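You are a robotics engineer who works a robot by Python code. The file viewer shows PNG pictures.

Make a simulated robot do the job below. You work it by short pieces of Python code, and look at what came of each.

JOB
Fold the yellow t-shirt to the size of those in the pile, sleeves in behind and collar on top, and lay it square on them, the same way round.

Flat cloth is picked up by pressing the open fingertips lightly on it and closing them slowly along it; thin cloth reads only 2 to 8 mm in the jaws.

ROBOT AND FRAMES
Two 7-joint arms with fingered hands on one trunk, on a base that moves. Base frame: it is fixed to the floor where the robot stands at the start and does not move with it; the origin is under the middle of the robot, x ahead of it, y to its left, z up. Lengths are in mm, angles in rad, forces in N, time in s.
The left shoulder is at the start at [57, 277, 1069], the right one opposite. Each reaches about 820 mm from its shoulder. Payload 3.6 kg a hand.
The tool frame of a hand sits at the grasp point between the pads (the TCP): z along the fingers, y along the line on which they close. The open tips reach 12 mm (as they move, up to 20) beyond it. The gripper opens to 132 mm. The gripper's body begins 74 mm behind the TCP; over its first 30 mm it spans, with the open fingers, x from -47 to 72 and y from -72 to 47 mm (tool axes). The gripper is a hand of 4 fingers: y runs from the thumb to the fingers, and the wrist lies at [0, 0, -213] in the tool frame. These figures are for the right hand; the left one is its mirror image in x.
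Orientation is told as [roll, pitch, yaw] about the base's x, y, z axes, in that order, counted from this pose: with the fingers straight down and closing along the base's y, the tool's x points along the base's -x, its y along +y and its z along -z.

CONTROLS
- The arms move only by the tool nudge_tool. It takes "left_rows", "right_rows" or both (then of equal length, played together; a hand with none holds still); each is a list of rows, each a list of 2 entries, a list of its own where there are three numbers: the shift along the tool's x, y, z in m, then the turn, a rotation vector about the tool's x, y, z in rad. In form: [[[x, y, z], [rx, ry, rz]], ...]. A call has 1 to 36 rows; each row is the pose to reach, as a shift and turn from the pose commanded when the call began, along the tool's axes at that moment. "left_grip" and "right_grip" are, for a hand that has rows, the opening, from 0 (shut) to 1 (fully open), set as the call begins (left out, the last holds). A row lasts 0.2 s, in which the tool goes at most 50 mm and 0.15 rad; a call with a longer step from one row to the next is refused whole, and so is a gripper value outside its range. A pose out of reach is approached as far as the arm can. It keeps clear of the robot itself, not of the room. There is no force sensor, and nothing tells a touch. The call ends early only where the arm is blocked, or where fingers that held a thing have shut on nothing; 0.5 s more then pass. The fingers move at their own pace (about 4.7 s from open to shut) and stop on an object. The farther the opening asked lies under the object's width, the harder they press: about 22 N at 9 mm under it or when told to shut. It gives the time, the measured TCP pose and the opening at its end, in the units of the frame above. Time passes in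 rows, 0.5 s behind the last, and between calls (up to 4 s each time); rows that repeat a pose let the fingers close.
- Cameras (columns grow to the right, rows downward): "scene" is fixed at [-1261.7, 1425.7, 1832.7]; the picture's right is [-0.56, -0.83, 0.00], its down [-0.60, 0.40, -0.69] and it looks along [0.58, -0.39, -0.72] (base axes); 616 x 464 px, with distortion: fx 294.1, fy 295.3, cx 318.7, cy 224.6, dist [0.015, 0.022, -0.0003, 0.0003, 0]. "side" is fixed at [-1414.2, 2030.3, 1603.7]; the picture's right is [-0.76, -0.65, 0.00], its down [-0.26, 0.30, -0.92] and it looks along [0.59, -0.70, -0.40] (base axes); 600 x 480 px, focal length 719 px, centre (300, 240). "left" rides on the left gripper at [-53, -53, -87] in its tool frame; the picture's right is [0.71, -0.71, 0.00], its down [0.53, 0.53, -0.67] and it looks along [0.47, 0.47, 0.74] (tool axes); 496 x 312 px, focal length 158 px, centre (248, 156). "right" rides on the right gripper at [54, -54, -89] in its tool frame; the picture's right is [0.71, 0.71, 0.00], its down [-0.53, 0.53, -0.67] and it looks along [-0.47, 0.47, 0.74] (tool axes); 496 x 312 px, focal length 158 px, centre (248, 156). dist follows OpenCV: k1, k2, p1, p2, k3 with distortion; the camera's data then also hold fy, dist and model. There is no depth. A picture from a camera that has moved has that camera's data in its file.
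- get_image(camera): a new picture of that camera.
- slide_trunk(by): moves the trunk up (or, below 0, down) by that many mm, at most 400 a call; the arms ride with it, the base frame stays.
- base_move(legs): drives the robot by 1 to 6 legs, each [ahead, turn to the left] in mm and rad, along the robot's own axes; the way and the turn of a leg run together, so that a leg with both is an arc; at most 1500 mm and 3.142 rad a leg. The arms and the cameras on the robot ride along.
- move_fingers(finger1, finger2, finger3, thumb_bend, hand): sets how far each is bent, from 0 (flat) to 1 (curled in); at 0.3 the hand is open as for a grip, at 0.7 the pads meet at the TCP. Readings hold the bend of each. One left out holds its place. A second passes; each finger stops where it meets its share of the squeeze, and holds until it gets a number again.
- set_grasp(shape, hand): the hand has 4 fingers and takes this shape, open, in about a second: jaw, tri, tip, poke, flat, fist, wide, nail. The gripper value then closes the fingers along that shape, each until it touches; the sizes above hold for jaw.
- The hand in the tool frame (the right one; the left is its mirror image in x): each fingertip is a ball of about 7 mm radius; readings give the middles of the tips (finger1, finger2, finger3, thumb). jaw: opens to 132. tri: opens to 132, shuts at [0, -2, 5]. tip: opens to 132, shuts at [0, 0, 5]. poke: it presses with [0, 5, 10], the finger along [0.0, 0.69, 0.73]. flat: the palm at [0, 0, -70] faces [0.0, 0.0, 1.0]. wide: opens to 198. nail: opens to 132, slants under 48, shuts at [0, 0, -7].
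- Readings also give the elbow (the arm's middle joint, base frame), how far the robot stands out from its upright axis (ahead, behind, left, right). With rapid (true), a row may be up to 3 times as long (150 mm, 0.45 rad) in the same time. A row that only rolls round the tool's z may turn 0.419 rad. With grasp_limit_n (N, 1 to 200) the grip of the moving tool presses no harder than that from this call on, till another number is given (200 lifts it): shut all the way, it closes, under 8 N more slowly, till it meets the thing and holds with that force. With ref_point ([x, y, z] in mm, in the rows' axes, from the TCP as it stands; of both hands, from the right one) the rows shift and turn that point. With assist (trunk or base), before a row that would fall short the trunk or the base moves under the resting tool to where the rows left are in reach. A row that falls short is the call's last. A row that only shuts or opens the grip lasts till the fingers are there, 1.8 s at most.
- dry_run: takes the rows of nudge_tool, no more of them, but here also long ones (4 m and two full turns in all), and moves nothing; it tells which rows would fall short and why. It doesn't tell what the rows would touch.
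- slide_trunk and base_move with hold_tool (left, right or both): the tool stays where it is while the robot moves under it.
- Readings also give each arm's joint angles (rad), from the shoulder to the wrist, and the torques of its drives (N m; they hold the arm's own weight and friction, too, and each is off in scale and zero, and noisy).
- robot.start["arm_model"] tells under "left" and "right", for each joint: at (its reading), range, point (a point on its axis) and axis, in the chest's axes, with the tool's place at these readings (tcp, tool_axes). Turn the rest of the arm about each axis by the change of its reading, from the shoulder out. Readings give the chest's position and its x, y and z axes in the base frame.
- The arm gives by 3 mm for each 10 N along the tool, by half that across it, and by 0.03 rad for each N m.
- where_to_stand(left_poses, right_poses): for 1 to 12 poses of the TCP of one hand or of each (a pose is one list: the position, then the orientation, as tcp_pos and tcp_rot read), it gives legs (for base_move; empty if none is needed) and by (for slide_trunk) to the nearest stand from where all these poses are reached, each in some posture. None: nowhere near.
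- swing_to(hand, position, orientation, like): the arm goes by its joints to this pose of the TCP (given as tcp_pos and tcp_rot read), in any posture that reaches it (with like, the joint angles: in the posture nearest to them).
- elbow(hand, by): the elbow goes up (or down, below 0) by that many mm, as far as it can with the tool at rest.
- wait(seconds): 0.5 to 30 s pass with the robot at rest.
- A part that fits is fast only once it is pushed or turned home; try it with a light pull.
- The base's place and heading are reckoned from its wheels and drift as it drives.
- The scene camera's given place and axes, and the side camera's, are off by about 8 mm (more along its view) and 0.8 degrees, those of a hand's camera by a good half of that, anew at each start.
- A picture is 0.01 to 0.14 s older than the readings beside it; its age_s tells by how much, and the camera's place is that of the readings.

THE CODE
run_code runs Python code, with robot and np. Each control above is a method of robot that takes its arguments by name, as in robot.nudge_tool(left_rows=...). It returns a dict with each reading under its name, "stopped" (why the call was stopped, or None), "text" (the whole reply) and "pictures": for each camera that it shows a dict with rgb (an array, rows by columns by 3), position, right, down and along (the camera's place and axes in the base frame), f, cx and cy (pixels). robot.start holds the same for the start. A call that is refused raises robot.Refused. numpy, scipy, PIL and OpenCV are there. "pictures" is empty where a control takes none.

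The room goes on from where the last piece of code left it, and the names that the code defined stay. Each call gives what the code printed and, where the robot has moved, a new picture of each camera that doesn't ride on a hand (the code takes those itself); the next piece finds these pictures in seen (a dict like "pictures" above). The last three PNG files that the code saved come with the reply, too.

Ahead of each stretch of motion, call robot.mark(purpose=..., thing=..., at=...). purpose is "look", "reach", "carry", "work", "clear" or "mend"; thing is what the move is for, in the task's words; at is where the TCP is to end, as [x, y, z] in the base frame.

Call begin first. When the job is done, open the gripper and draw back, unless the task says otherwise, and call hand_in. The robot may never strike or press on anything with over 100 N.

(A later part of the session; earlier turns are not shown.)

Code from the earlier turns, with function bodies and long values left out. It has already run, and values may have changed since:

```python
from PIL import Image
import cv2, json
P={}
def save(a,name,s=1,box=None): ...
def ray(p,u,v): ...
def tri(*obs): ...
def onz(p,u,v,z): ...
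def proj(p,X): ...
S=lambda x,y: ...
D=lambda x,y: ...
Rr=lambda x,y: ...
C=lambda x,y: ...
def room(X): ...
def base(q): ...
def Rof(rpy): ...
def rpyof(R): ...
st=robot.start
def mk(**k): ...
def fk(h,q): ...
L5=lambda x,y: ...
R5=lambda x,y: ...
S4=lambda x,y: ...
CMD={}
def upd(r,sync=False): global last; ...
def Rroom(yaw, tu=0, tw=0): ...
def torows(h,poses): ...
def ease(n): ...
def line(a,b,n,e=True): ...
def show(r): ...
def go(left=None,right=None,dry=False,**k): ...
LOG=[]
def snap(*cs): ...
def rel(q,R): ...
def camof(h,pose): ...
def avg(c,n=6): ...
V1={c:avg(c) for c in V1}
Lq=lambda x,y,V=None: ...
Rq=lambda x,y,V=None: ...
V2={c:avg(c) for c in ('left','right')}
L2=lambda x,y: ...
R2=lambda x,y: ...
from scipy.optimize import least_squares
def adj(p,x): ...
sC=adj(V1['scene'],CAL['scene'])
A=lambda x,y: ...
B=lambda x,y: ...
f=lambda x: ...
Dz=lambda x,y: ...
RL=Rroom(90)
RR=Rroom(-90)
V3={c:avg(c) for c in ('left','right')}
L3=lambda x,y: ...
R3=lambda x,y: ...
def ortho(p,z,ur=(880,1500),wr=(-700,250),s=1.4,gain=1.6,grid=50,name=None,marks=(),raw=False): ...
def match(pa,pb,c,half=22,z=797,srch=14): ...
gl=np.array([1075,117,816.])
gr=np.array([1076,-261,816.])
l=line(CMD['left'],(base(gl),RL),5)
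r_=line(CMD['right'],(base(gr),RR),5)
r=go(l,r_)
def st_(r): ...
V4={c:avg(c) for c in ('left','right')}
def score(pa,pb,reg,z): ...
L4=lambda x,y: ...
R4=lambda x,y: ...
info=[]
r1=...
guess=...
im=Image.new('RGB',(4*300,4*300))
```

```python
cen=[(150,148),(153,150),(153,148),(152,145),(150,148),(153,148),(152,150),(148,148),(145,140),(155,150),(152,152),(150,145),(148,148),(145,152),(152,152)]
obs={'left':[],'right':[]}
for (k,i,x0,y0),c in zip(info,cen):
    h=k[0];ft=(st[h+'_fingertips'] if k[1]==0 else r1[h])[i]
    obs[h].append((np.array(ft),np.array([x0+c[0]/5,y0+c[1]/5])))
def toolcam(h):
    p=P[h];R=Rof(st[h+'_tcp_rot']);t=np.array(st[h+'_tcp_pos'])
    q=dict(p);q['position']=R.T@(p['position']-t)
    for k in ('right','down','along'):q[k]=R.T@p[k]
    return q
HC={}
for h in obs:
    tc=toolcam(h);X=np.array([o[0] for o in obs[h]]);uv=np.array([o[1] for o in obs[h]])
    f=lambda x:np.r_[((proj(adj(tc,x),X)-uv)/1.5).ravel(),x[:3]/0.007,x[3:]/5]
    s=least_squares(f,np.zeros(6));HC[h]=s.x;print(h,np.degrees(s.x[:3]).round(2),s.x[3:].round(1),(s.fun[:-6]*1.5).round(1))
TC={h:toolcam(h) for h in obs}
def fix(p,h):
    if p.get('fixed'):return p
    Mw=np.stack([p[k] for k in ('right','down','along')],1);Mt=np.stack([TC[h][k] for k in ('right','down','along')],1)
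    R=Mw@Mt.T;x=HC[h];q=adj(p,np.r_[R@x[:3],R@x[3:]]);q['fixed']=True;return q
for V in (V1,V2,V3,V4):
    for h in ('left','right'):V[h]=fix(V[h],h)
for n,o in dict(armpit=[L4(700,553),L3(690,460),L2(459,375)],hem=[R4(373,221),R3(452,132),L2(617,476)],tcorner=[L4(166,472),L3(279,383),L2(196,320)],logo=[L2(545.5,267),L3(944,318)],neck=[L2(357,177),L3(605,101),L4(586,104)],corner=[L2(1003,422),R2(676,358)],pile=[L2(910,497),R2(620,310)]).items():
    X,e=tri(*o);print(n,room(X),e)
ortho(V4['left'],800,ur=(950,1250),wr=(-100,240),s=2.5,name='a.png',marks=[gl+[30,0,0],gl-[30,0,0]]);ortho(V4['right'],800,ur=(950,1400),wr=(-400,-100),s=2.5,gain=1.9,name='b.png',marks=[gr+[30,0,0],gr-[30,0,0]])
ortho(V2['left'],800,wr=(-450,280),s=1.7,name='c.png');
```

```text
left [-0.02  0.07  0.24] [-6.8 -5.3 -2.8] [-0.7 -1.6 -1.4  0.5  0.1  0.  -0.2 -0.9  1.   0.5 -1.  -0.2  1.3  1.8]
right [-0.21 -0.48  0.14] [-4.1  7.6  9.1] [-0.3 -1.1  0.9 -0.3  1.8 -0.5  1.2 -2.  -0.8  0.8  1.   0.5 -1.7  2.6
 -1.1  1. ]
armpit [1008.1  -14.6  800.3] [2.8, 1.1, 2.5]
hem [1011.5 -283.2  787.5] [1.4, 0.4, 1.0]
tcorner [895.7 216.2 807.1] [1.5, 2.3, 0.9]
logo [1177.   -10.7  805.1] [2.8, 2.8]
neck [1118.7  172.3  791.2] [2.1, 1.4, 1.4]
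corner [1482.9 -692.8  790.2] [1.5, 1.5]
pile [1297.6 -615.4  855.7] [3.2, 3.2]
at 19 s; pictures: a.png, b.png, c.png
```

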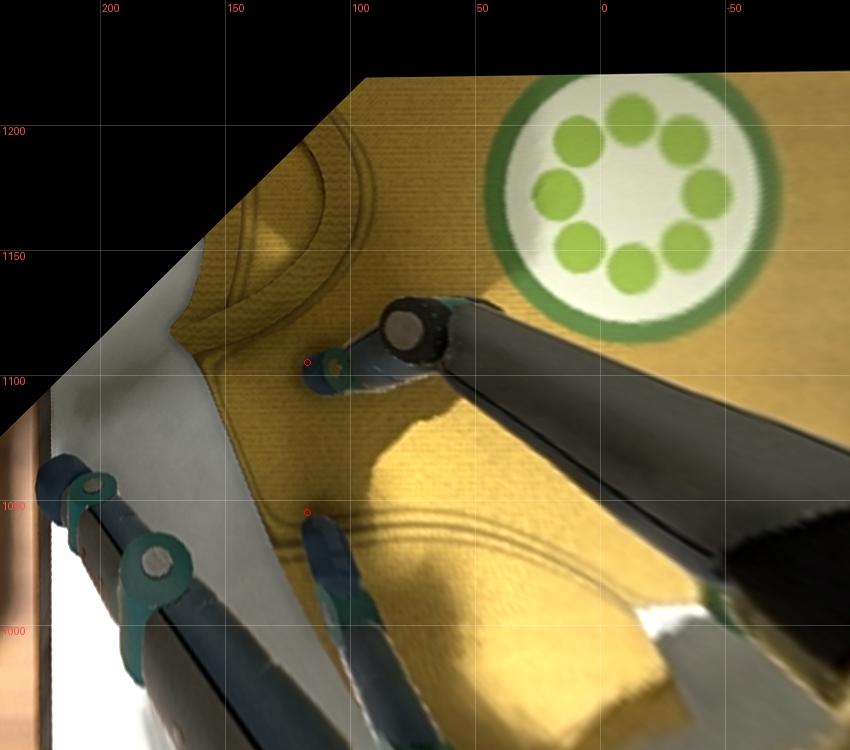

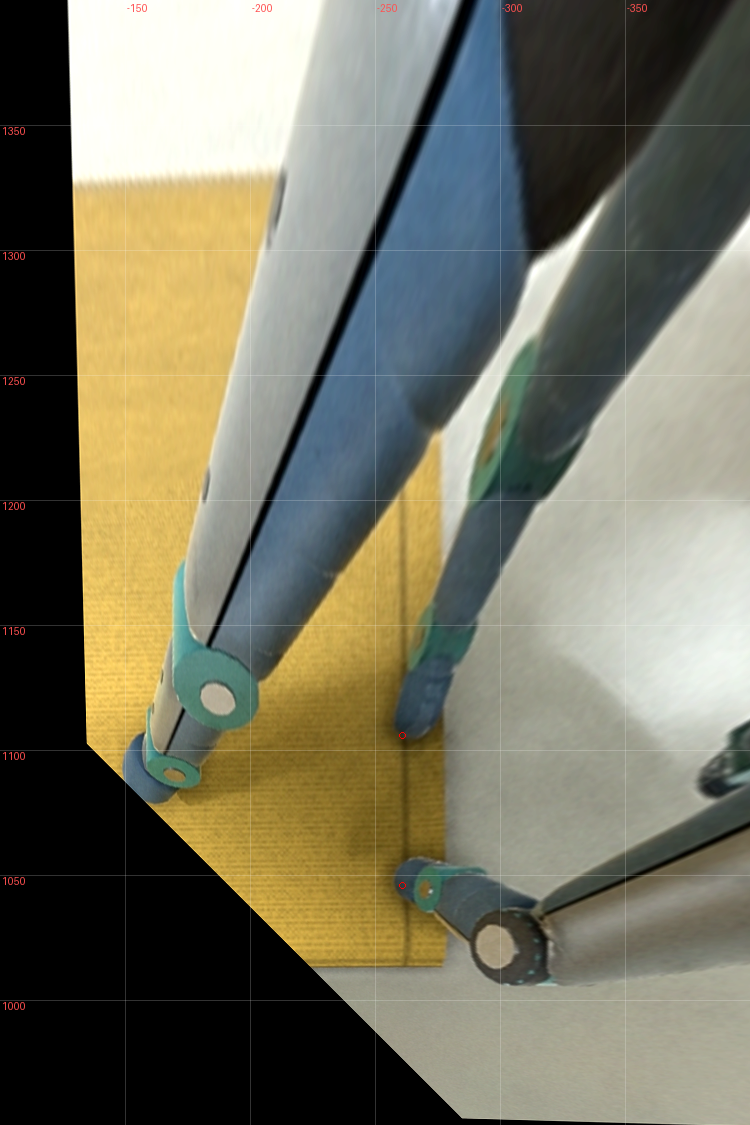

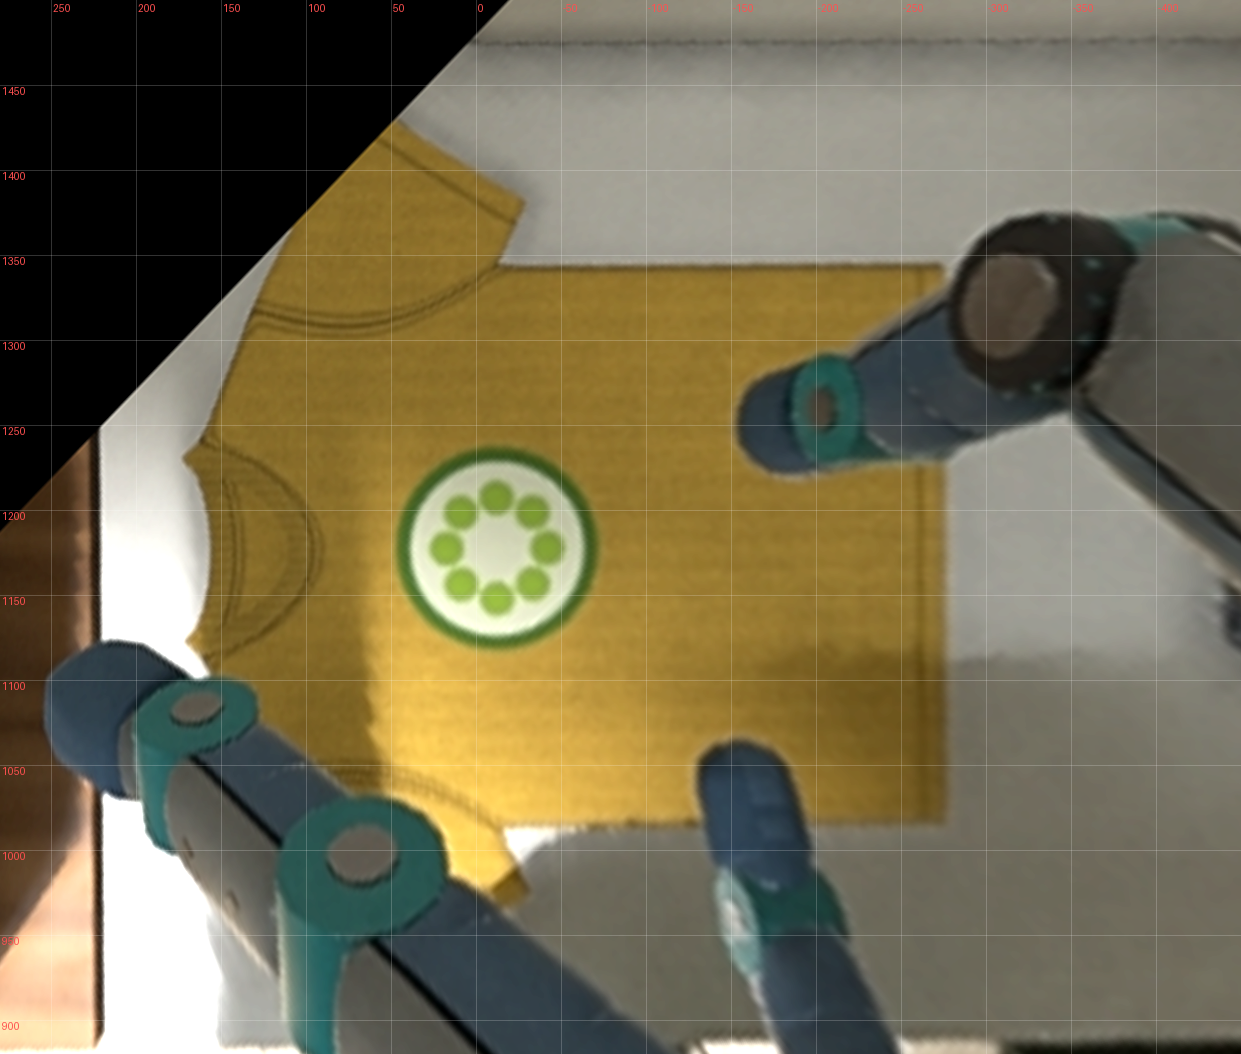

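```python
gl=np.array([1079,121,810.]);gr=np.array([1084,-260,807.5])
l=line(CMD['left'],(base(gl),RL),3);r_=line(CMD['right'],(base(gr),RR),3)
r=go(l,r_);st_(r)
```

```text
t 19.7 stopped None
left [1077.8  119.3  813.3] cmd [1079.  121.  810.] rot [ 0.2  0.2 89.8] w 48.0 elbow [1045.6  318.8 1234.9] q [ 1.69  0.98 -2.17  2.15 -1.79  0.78  1.53]
right [1082.4 -260.   811.8] cmd [1084.  -260.   807.5] rot [ -0.3   0.2 -89.8] w 46.0 elbow [1035.3 -530.9 1115.2] q [ 1.28  0.76 -1.54  1.99  1.29 -1.28  1.49]
left 813.3 [9.53, 3.5, 1.14, -1.12, -0.25, 0.58, -0.07] [[-92.6, 0.1, -6.2], [-0.3, 29.2, 5.3], [93.1, -0.5, -7.4], [-0.7, -28.6, 5.0]] [0.08, 0.56, 0.08, 0.56]
right 811.8 [8.84, 4.29, 3.2, 0.27, -0.83, 0.15, -0.05] [[92.6, 0.0, -5.9], [0.5, 27.9, 5.3], [-93.5, 0.1, -7.6], [0.4, -31.2, 5.3]] [0.09, 0.57, 0.08, 0.56]
at 20 s; pictures: scene, side
```

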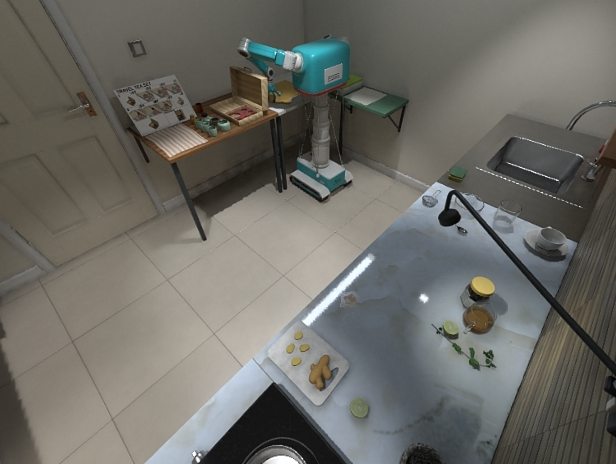

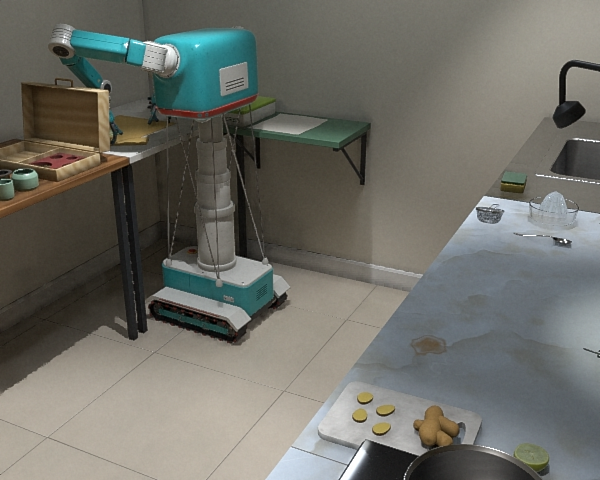

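```python
gl=np.array([1079,120.5,811.3]);gr=np.array([1083.5,-260,809.8])
r=go([(base(gl),RL)]*10,[(base(gr),RR)]*10,left_grip=0,right_grip=0);st_(r)
def look(n=3,g=(1.3,1.5)):
    V={c:fix(avg(c,n),c) for c in ('left','right')};LOG.append(V)
    save(np.clip(V['left']['rgb']*g[0],0,255).astype(np.uint8),'l.png',2.5);save(np.clip(V['right']['rgb']*g[1],0,255).astype(np.uint8),'r.png',2.5);return V
V5=look()
```

```text
t 22.2 stopped None
left [1079.4  119.8  814.6] cmd [1079.   120.5  811.3] rot [ 0.   0.1 89.8] w 0.0 elbow [1045.6  319.  1235.9] q [ 1.7   0.98 -2.16  2.15 -1.79  0.79  1.54]
right [1084.  -259.9  812.1] cmd [1083.5 -260.   809.8] rot [  0.1   0.2 -89.7] w 3.9 elbow [1035.  -532.  1116.1] q [ 1.29  0.76 -1.54  1.99  1.28 -1.28  1.49]
left 814.6 [8.61, 2.09, 1.45, -0.44, 0.02, 0.13, 0.01] [[-92.6, 0.1, -6.2], [-0.2, 11.2, 6.5], [93.1, -0.5, -7.4], [0.5, -4.8, 5.5]] [0.08, 0.67, 0.08, 0.7]
right 812.1 [9.12, 3.71, 4.12, 1.29, -0.15, -0.19, -0.04] [[90.4, 0.3, -6.0], [-0.7, 7.6, 5.1], [-91.0, -0.2, -5.0], [-0.8, -7.1, 4.6]] [0.11, 0.7, 0.11, 0.68]
at 22 s; pictures: scene, side, l.png, r.png
```

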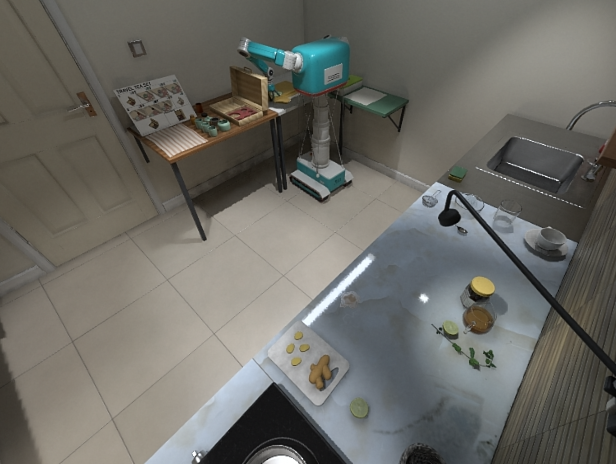

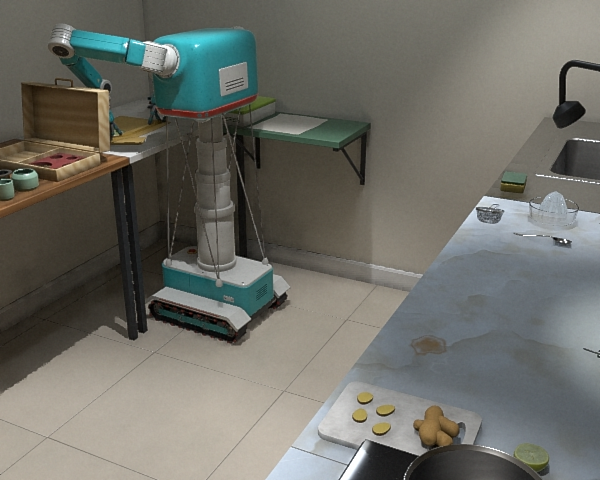

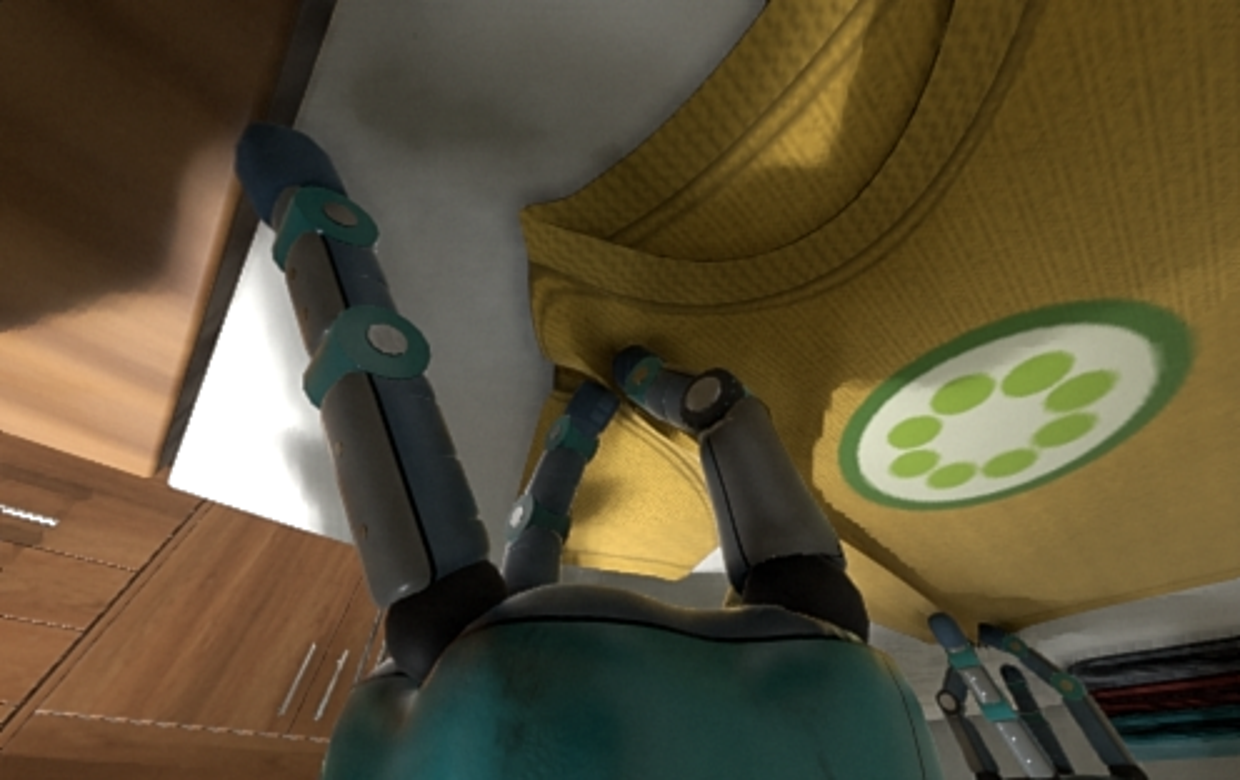

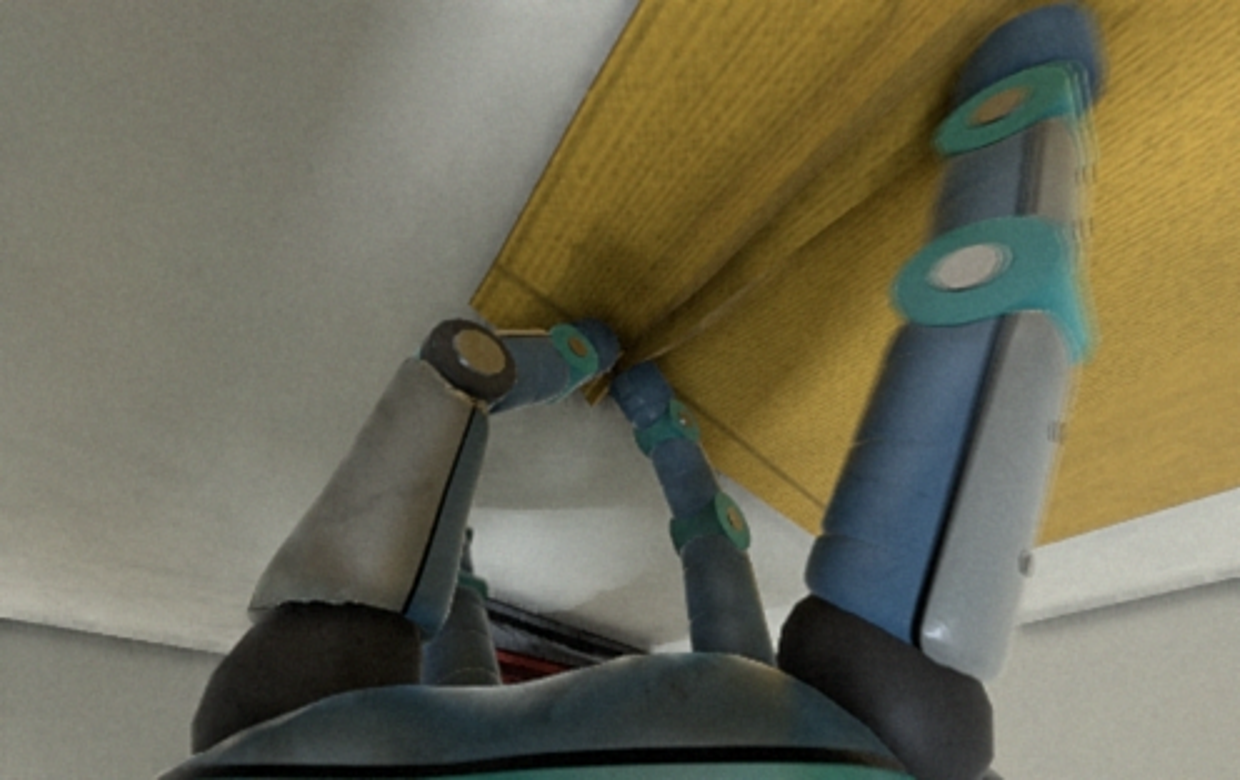

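```python
robot.mark(purpose='work',thing='yellow t-shirt: fold near side and sleeve under',at=list(base([1230,121,1000])))
def both(path,**k):
    # path: list of (du,dw,dz) offsets from the grasp points
    return go([(base(gl+np.array(d)),RL) for d in path],[(base(gr+np.array(d)),RR) for d in path],**k)
r=both([(0,0,6),(4,0,16),(12,0,30),(22,0,44),(30,0,55)]);st_(r)
V6=look()
```

```text
t 23.9 stopped None
left [1109.3  120.5  866.9] cmd [1109.   120.5  866.3] rot [ 0.1 -0.1 89.8] w 0.0 elbow [1030.1  327.8 1268. ] q [ 1.8   1.05 -2.1   2.12 -1.56  0.87  1.34]
right [1114.2 -260.1  864.4] cmd [1113.5 -260.   864.8] rot [ -0.1   0.  -89.7] w 3.5 elbow [1040.2 -531.4 1150.2] q [ 1.39  0.79 -1.48  1.95  1.44 -1.34  1.4 ]
left 866.9 [11.91, 3.07, 3.55, -0.66, -0.08, 0.17, -0.02] [[-85.3, -0.7, 0.3], [-0.2, 9.6, 5.1], [84.4, 0.0, 0.1], [0.4, -3.7, 5.4]] [0.17, 0.68, 0.17, 0.7]
right 864.4 [11.16, 4.4, 5.94, 1.41, -0.27, -0.18, 0.02] [[75.2, -0.1, 4.3], [-0.7, 7.6, 5.1], [-76.6, -0.4, 3.9], [-0.8, -7.1, 4.6]] [0.28, 0.7, 0.27, 0.68]
at 24 s; pictures: scene, side, l.png, r.png
```

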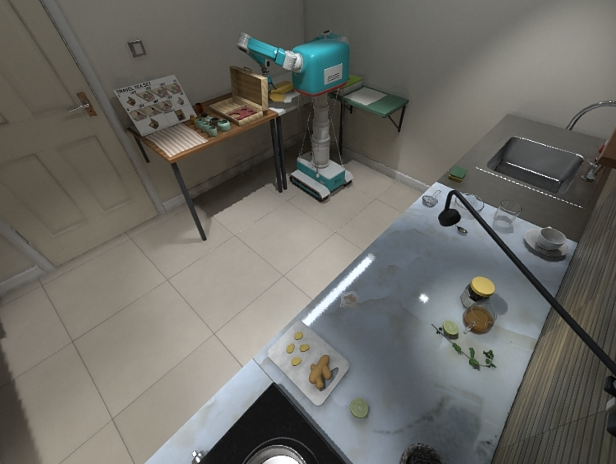

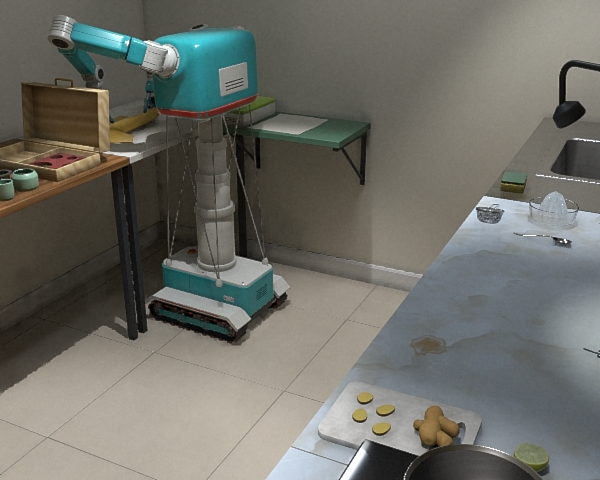

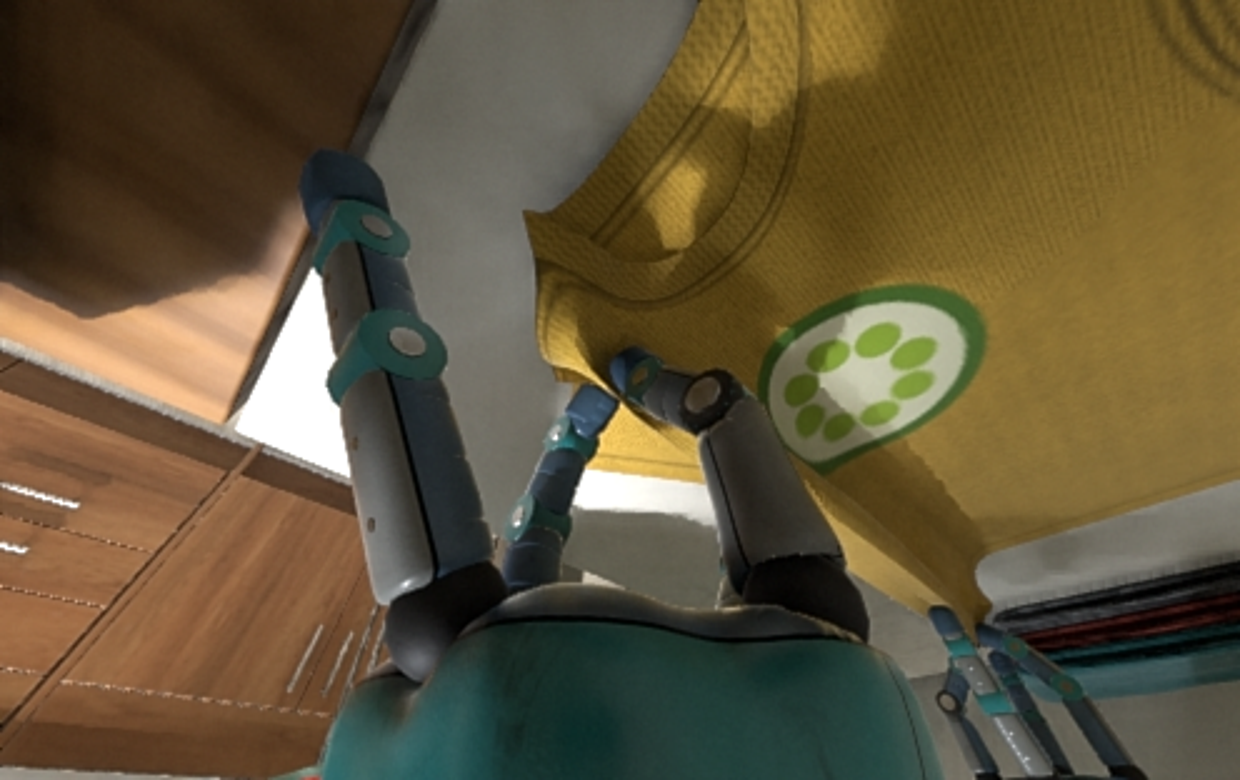

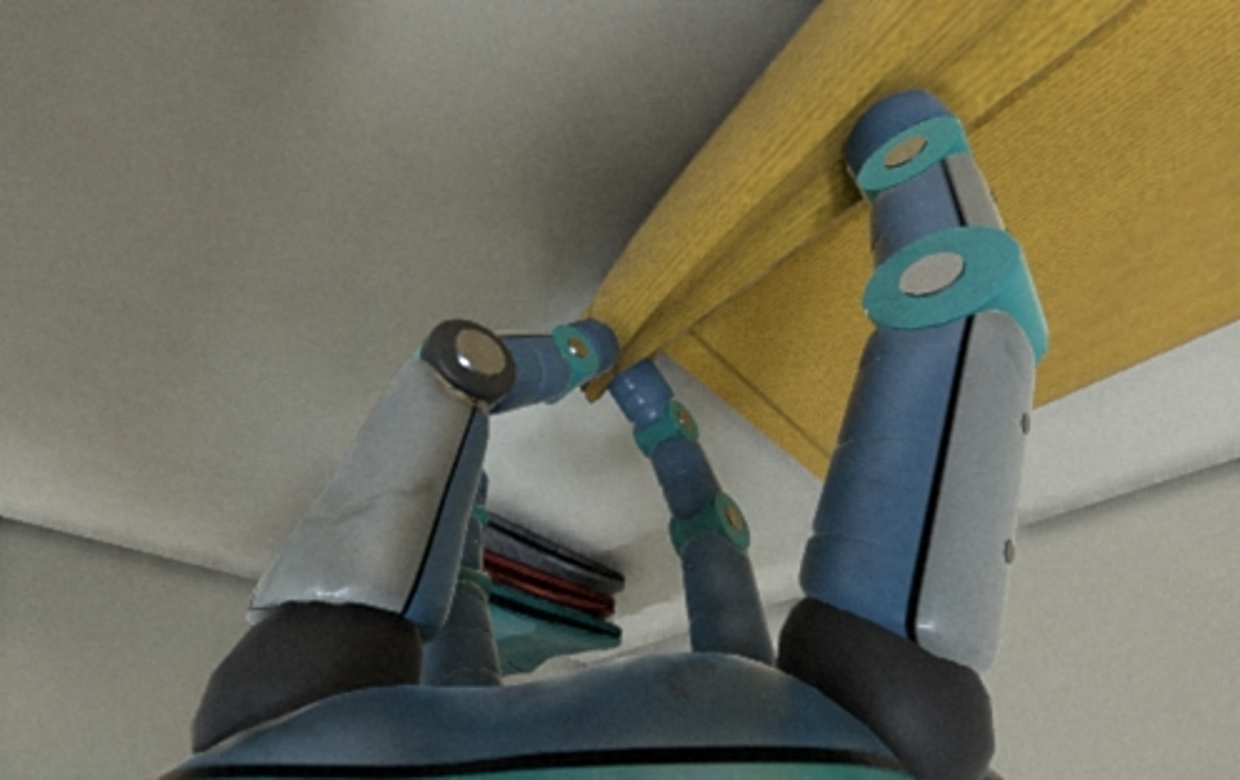

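```python
r=robot.get_image(camera='side');print(r['text'])
```

```text
taken
at 24 s; pictures: none, as the robot has not moved
```

```python
r=robot.dry_run(left_rows=[[[0,0,0],[0,0,0]]],right_rows=[[[0,0,0],[0,0,0]]]);print(r['text'])
V6=look()
```

```text
every row is in reach
left fingertips at the last pose, as now bent (base frame): [[1026.0, 468.0, 866.0], [1037.0, 383.0, 861.0], [1067.0, 304.0, 866.0], [1051.0, 387.0, 860.0]]
right fingertips at the last pose, as now bent (base frame): [[1126.0, 90.0, 860.0], [1152.0, 20.0, 859.0], [1162.0, -55.0, 860.0], [1137.0, 16.0, 860.0]]
at 24 s; pictures: scene, side, l.png, r.png
```

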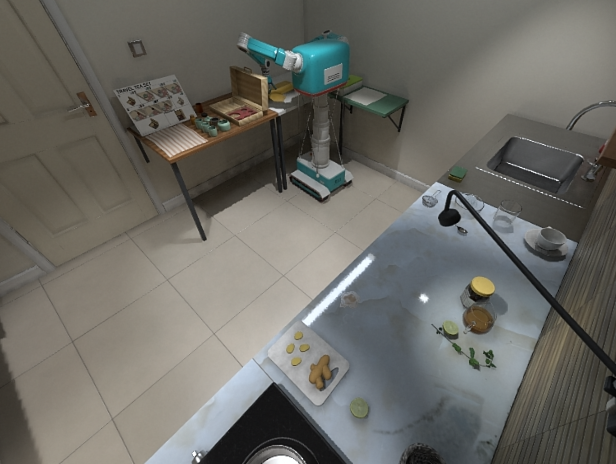

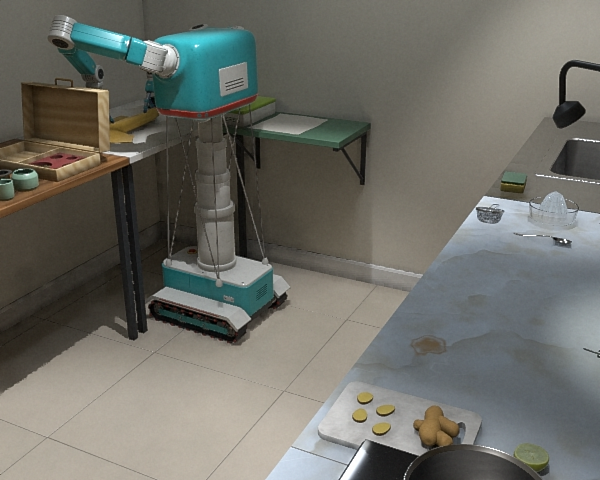

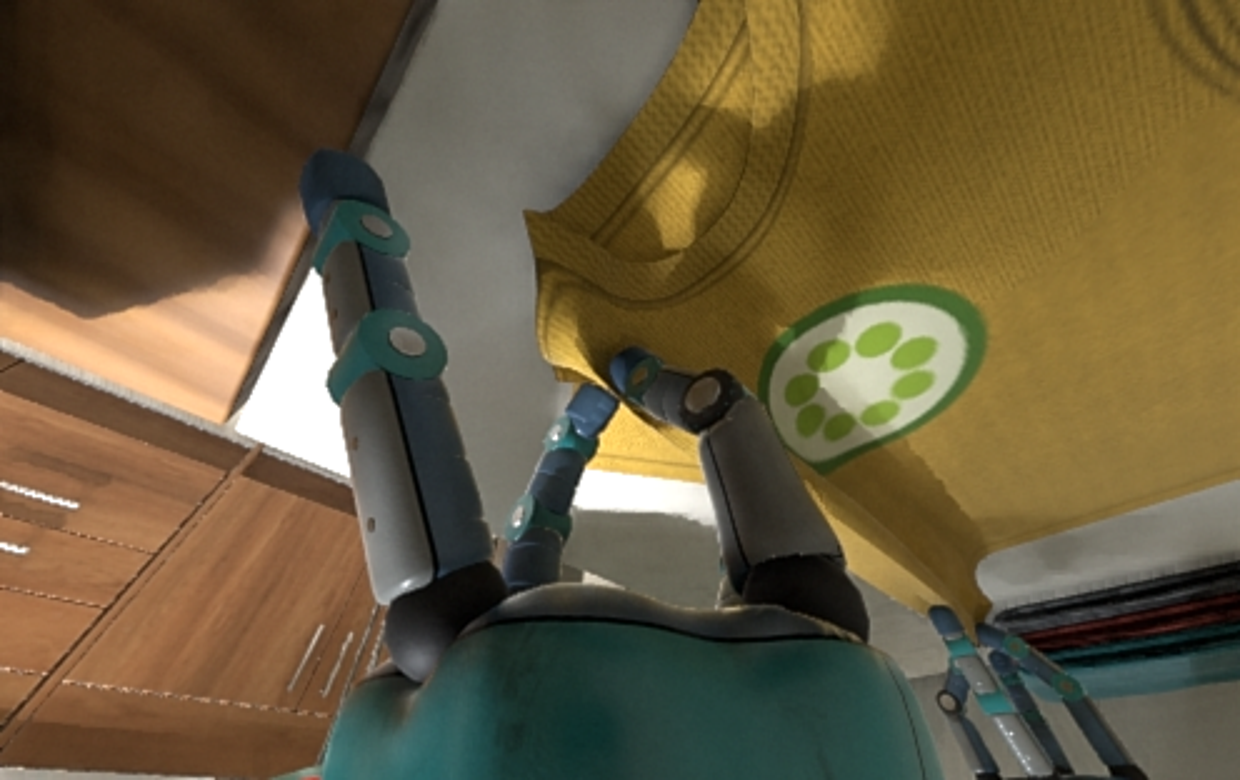

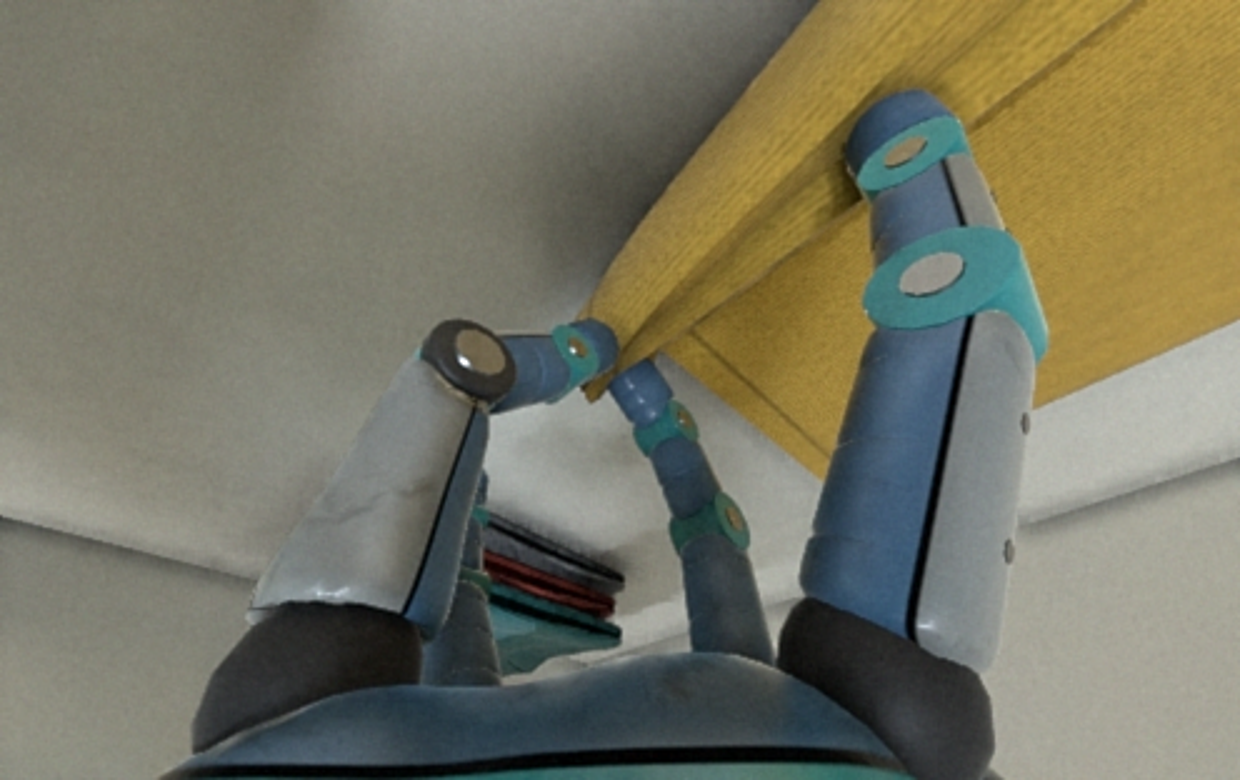

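```python
r=both([(40,0,66),(56,0,84),(75,0,104),(95,0,124),(113,0,142),(128,0,157),(137,0,166),(140,0,169)]);st_(r)
V7=look()
save(np.clip(avg('side')['rgb']*1.4,0,255).astype(np.uint8),'s.png',8,(90,60,210,170))
```

```text
t 26.1 stopped None
left [1219.6  120.3  980.1] cmd [1219.   120.5  980.3] rot [ 0.  -0.3 89.8] w 0.0 elbow [1028.1  310.9 1299. ] q [ 1.92  1.03 -1.94  1.7  -1.16  1.16  0.89]
right [1224.2 -259.5  978.5] cmd [1223.5 -260.   978.8] rot [ -0.1   0.  -89.8] w 3.5 elbow [1054.5 -494.6 1202.8] q [ 1.58  0.73 -1.34  1.5   1.68 -1.53  1.05]
left 980.1 [13.59, 2.83, 4.22, -2.17, -0.16, 0.0, 0.01] [[-85.3, -0.7, 0.3], [-0.2, 9.6, 5.1], [84.4, 0.0, 0.1], [0.4, -3.7, 5.4]] [0.17, 0.68, 0.17, 0.7]
right 978.5 [13.85, 5.59, 6.58, 0.54, -0.21, -0.24, -0.09] [[75.2, -0.1, 4.3], [-0.7, 7.6, 5.1], [-75.5, -0.1, 4.1], [-0.8, -7.1, 4.6]] [0.28, 0.7, 0.28, 0.68]
at 27 s; pictures: scene, side, l.png, r.png, s.png
```

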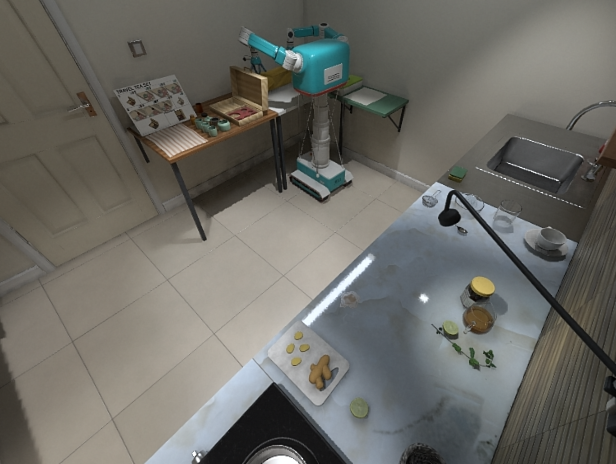

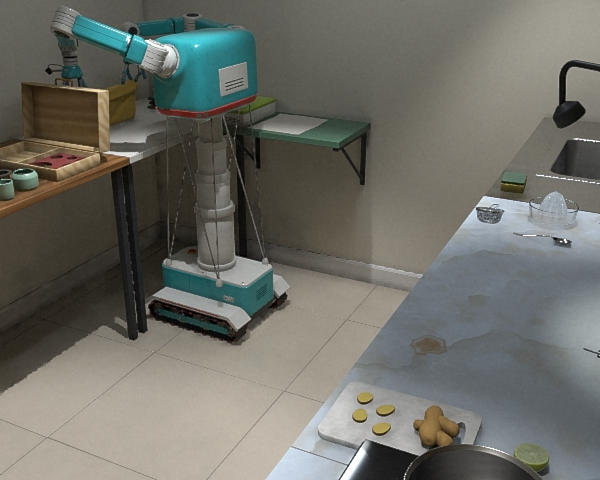

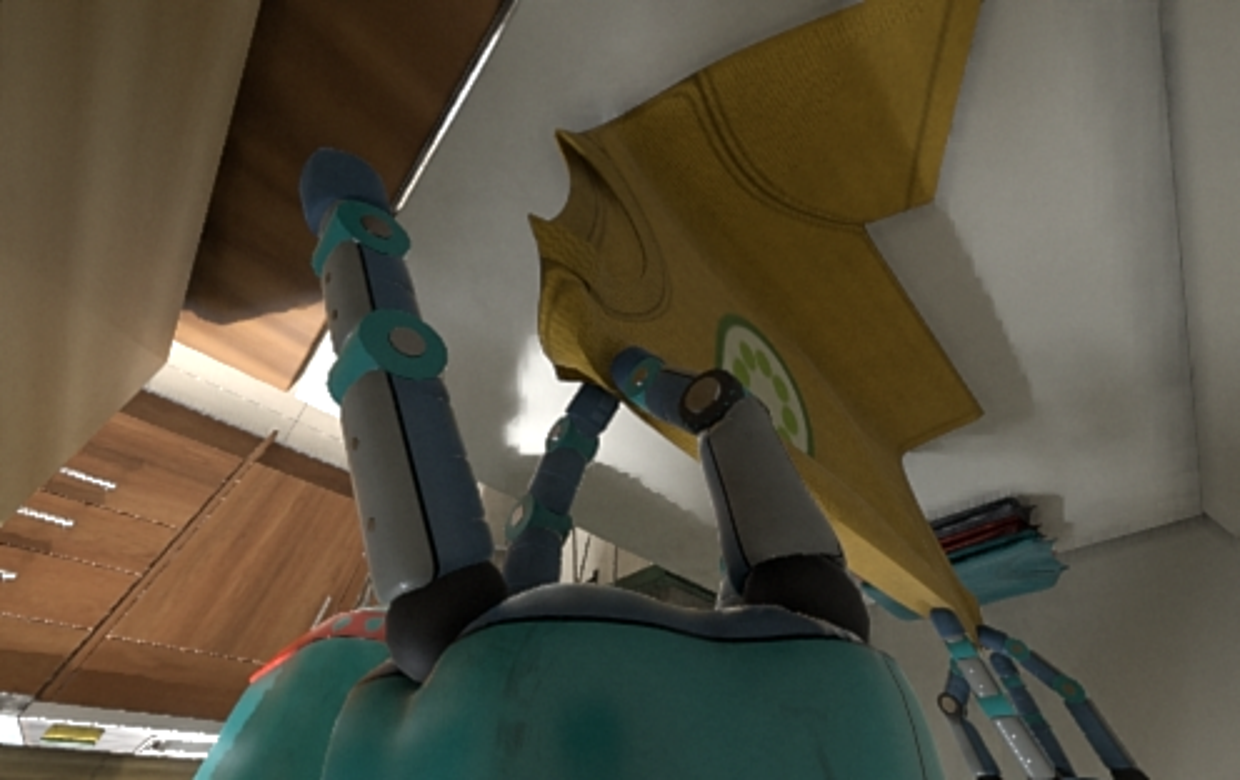

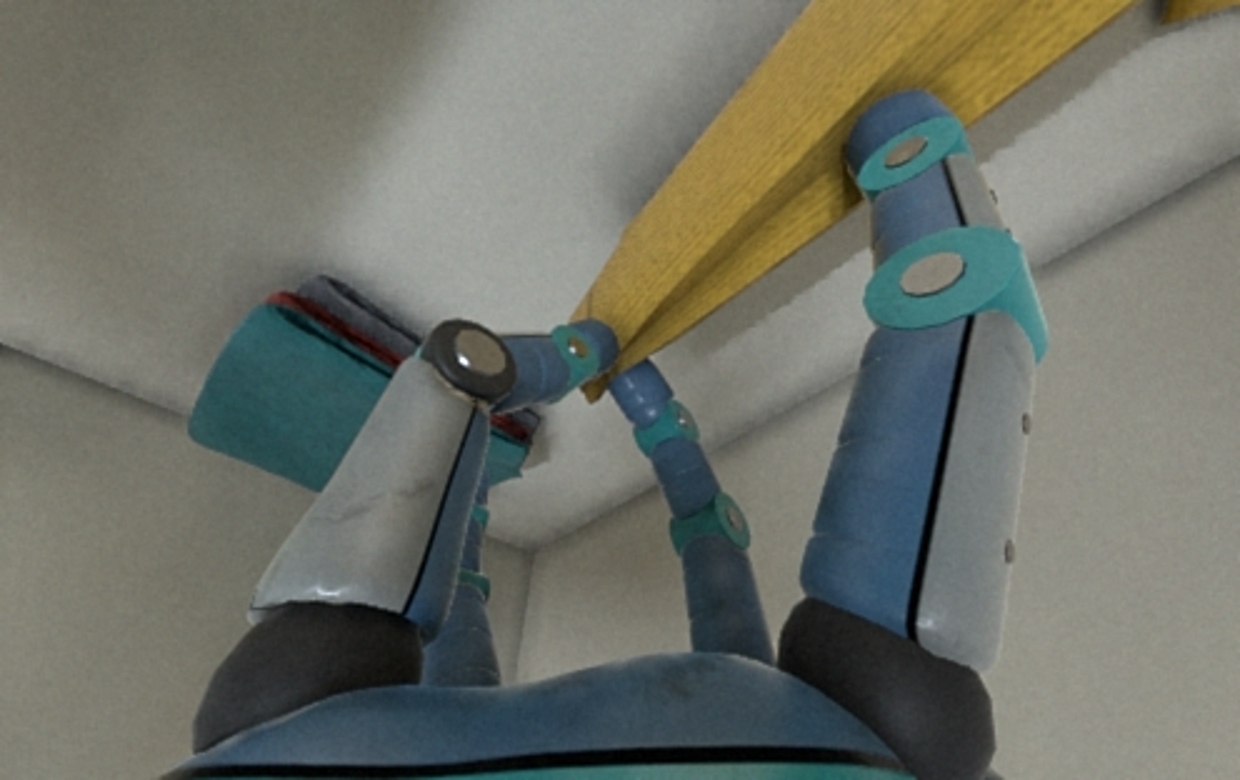

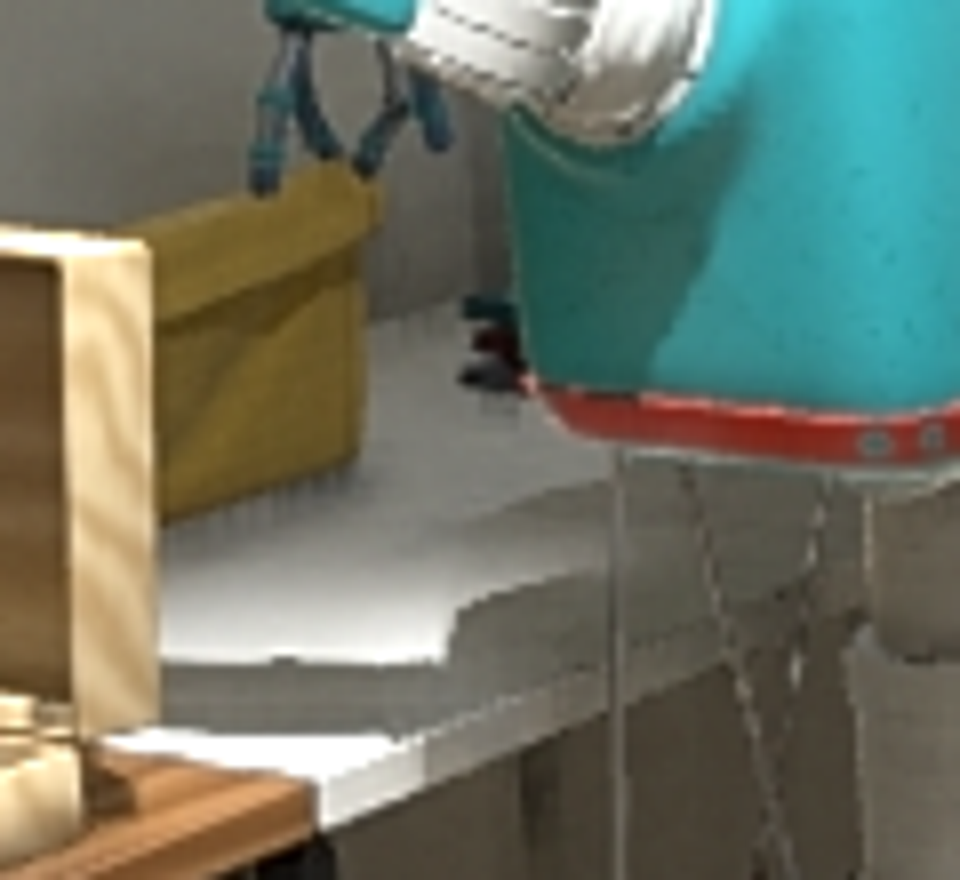

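```python
ortho(V7['left'],800,wr=(-450,280),s=1.5,name='a.png')
sc7=avg('scene',8);save(np.clip(sc7['rgb']*1.5,0,255).astype(np.uint8),'b.png',14,(240,45,310,115))
print((proj(sC,base([[1200,50,805],[1200,-30,850],[1200,120,960],[1200,-260,900]]))-[240,45])*14)
```

```text
[[388.70705369 671.46737898]
 [478.21554199 558.98600697]
 [265.20271882 431.59404093]
 [739.41961704 376.55837627]]
at 27 s; pictures: a.png, b.png
```

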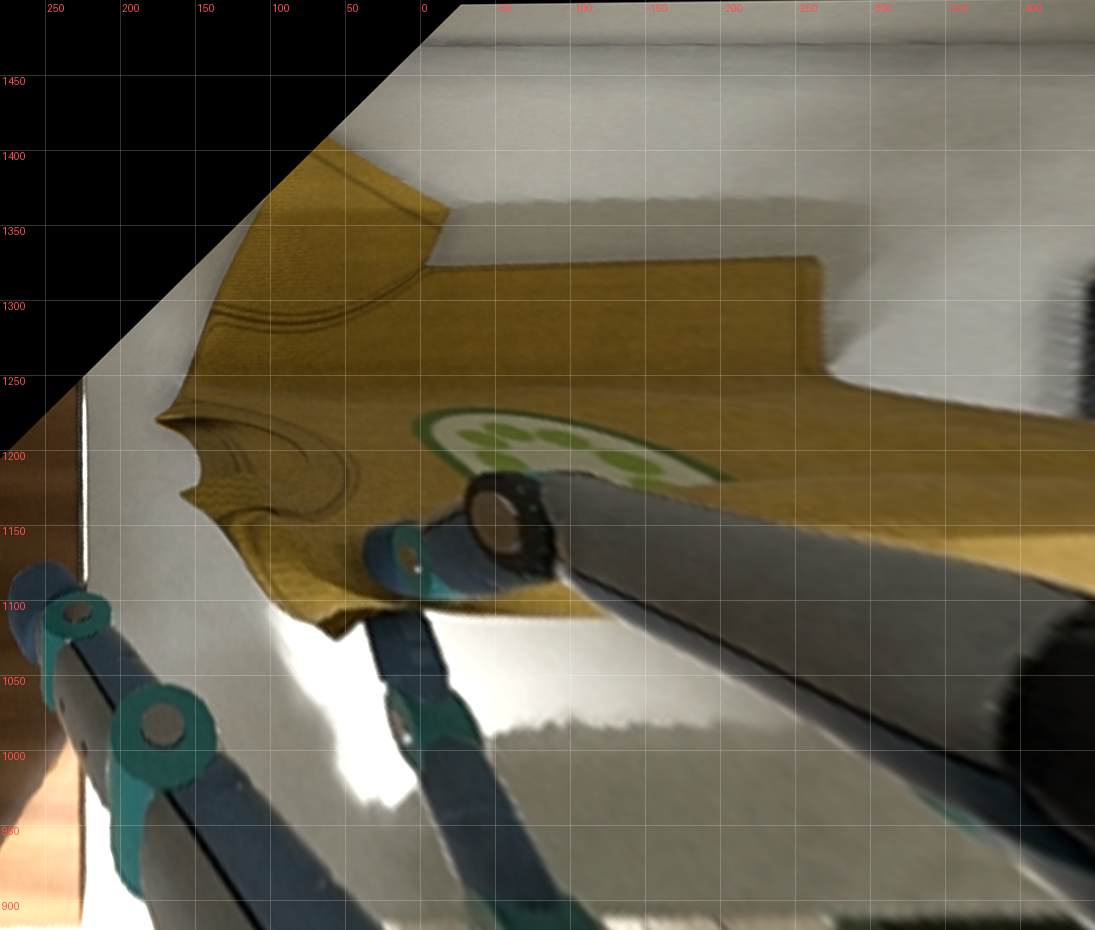

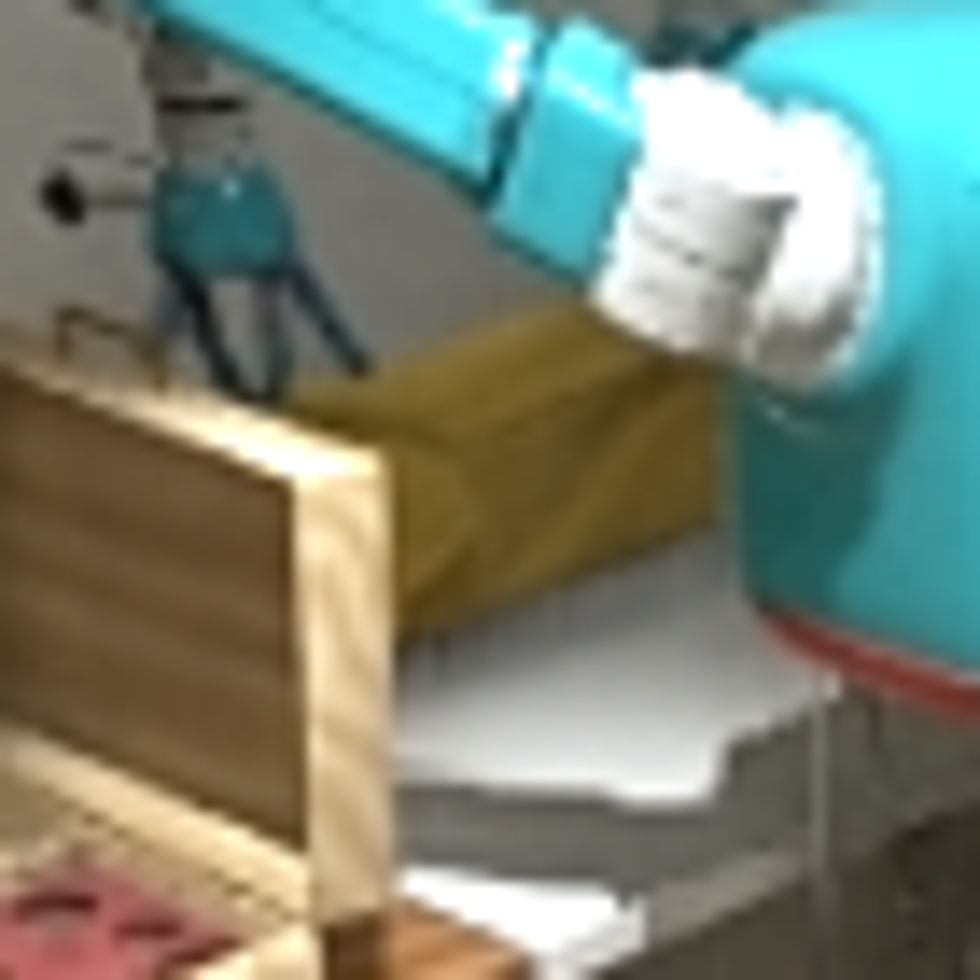

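```python
path=[(134,0,168),(122,0,163),(106,0,153),(88,0,139),(70,0,124),(52,0,108),(34,0,92),(18,0,78),(6,0,67)]
r=both(path);st_(r)
V8=look()
save(np.clip(avg('side')['rgb']*1.4,0,255).astype(np.uint8),'s.png',6,(30,0,210,170))
```

```text
t 29.2 stopped None
left [1084.6  119.7  877.9] cmd [1085.   120.5  878.3] rot [ 0.2  0.  89.8] w 0.0 elbow [1023.2  332.9 1278.8] q [ 1.84  1.08 -2.12  2.22 -1.6   0.87  1.42]
right [1089.1 -260.4  876.8] cmd [1089.5 -260.   876.8] rot [ -0.1   0.  -89.8] w 3.5 elbow [1036.5 -537.5 1158. ] q [ 1.4   0.82 -1.47  2.05  1.44 -1.35  1.48]
left 877.9 [11.08, 2.47, 3.5, -0.97, 0.07, 0.22, -0.08] [[-85.3, -0.7, 0.3], [-0.2, 9.6, 5.1], [84.4, 0.0, 0.1], [0.4, -3.7, 5.4]] [0.17, 0.68, 0.17, 0.7]
right 876.8 [11.59, 4.89, 6.08, 0.96, -0.04, -0.19, -0.06] [[75.2, -0.1, 4.3], [-0.7, 7.6, 5.1], [-75.5, -0.1, 4.1], [-0.8, -7.1, 4.6]] [0.28, 0.7, 0.28, 0.68]
at 29 s; pictures: scene, side, l.png, r.png, s.png
```

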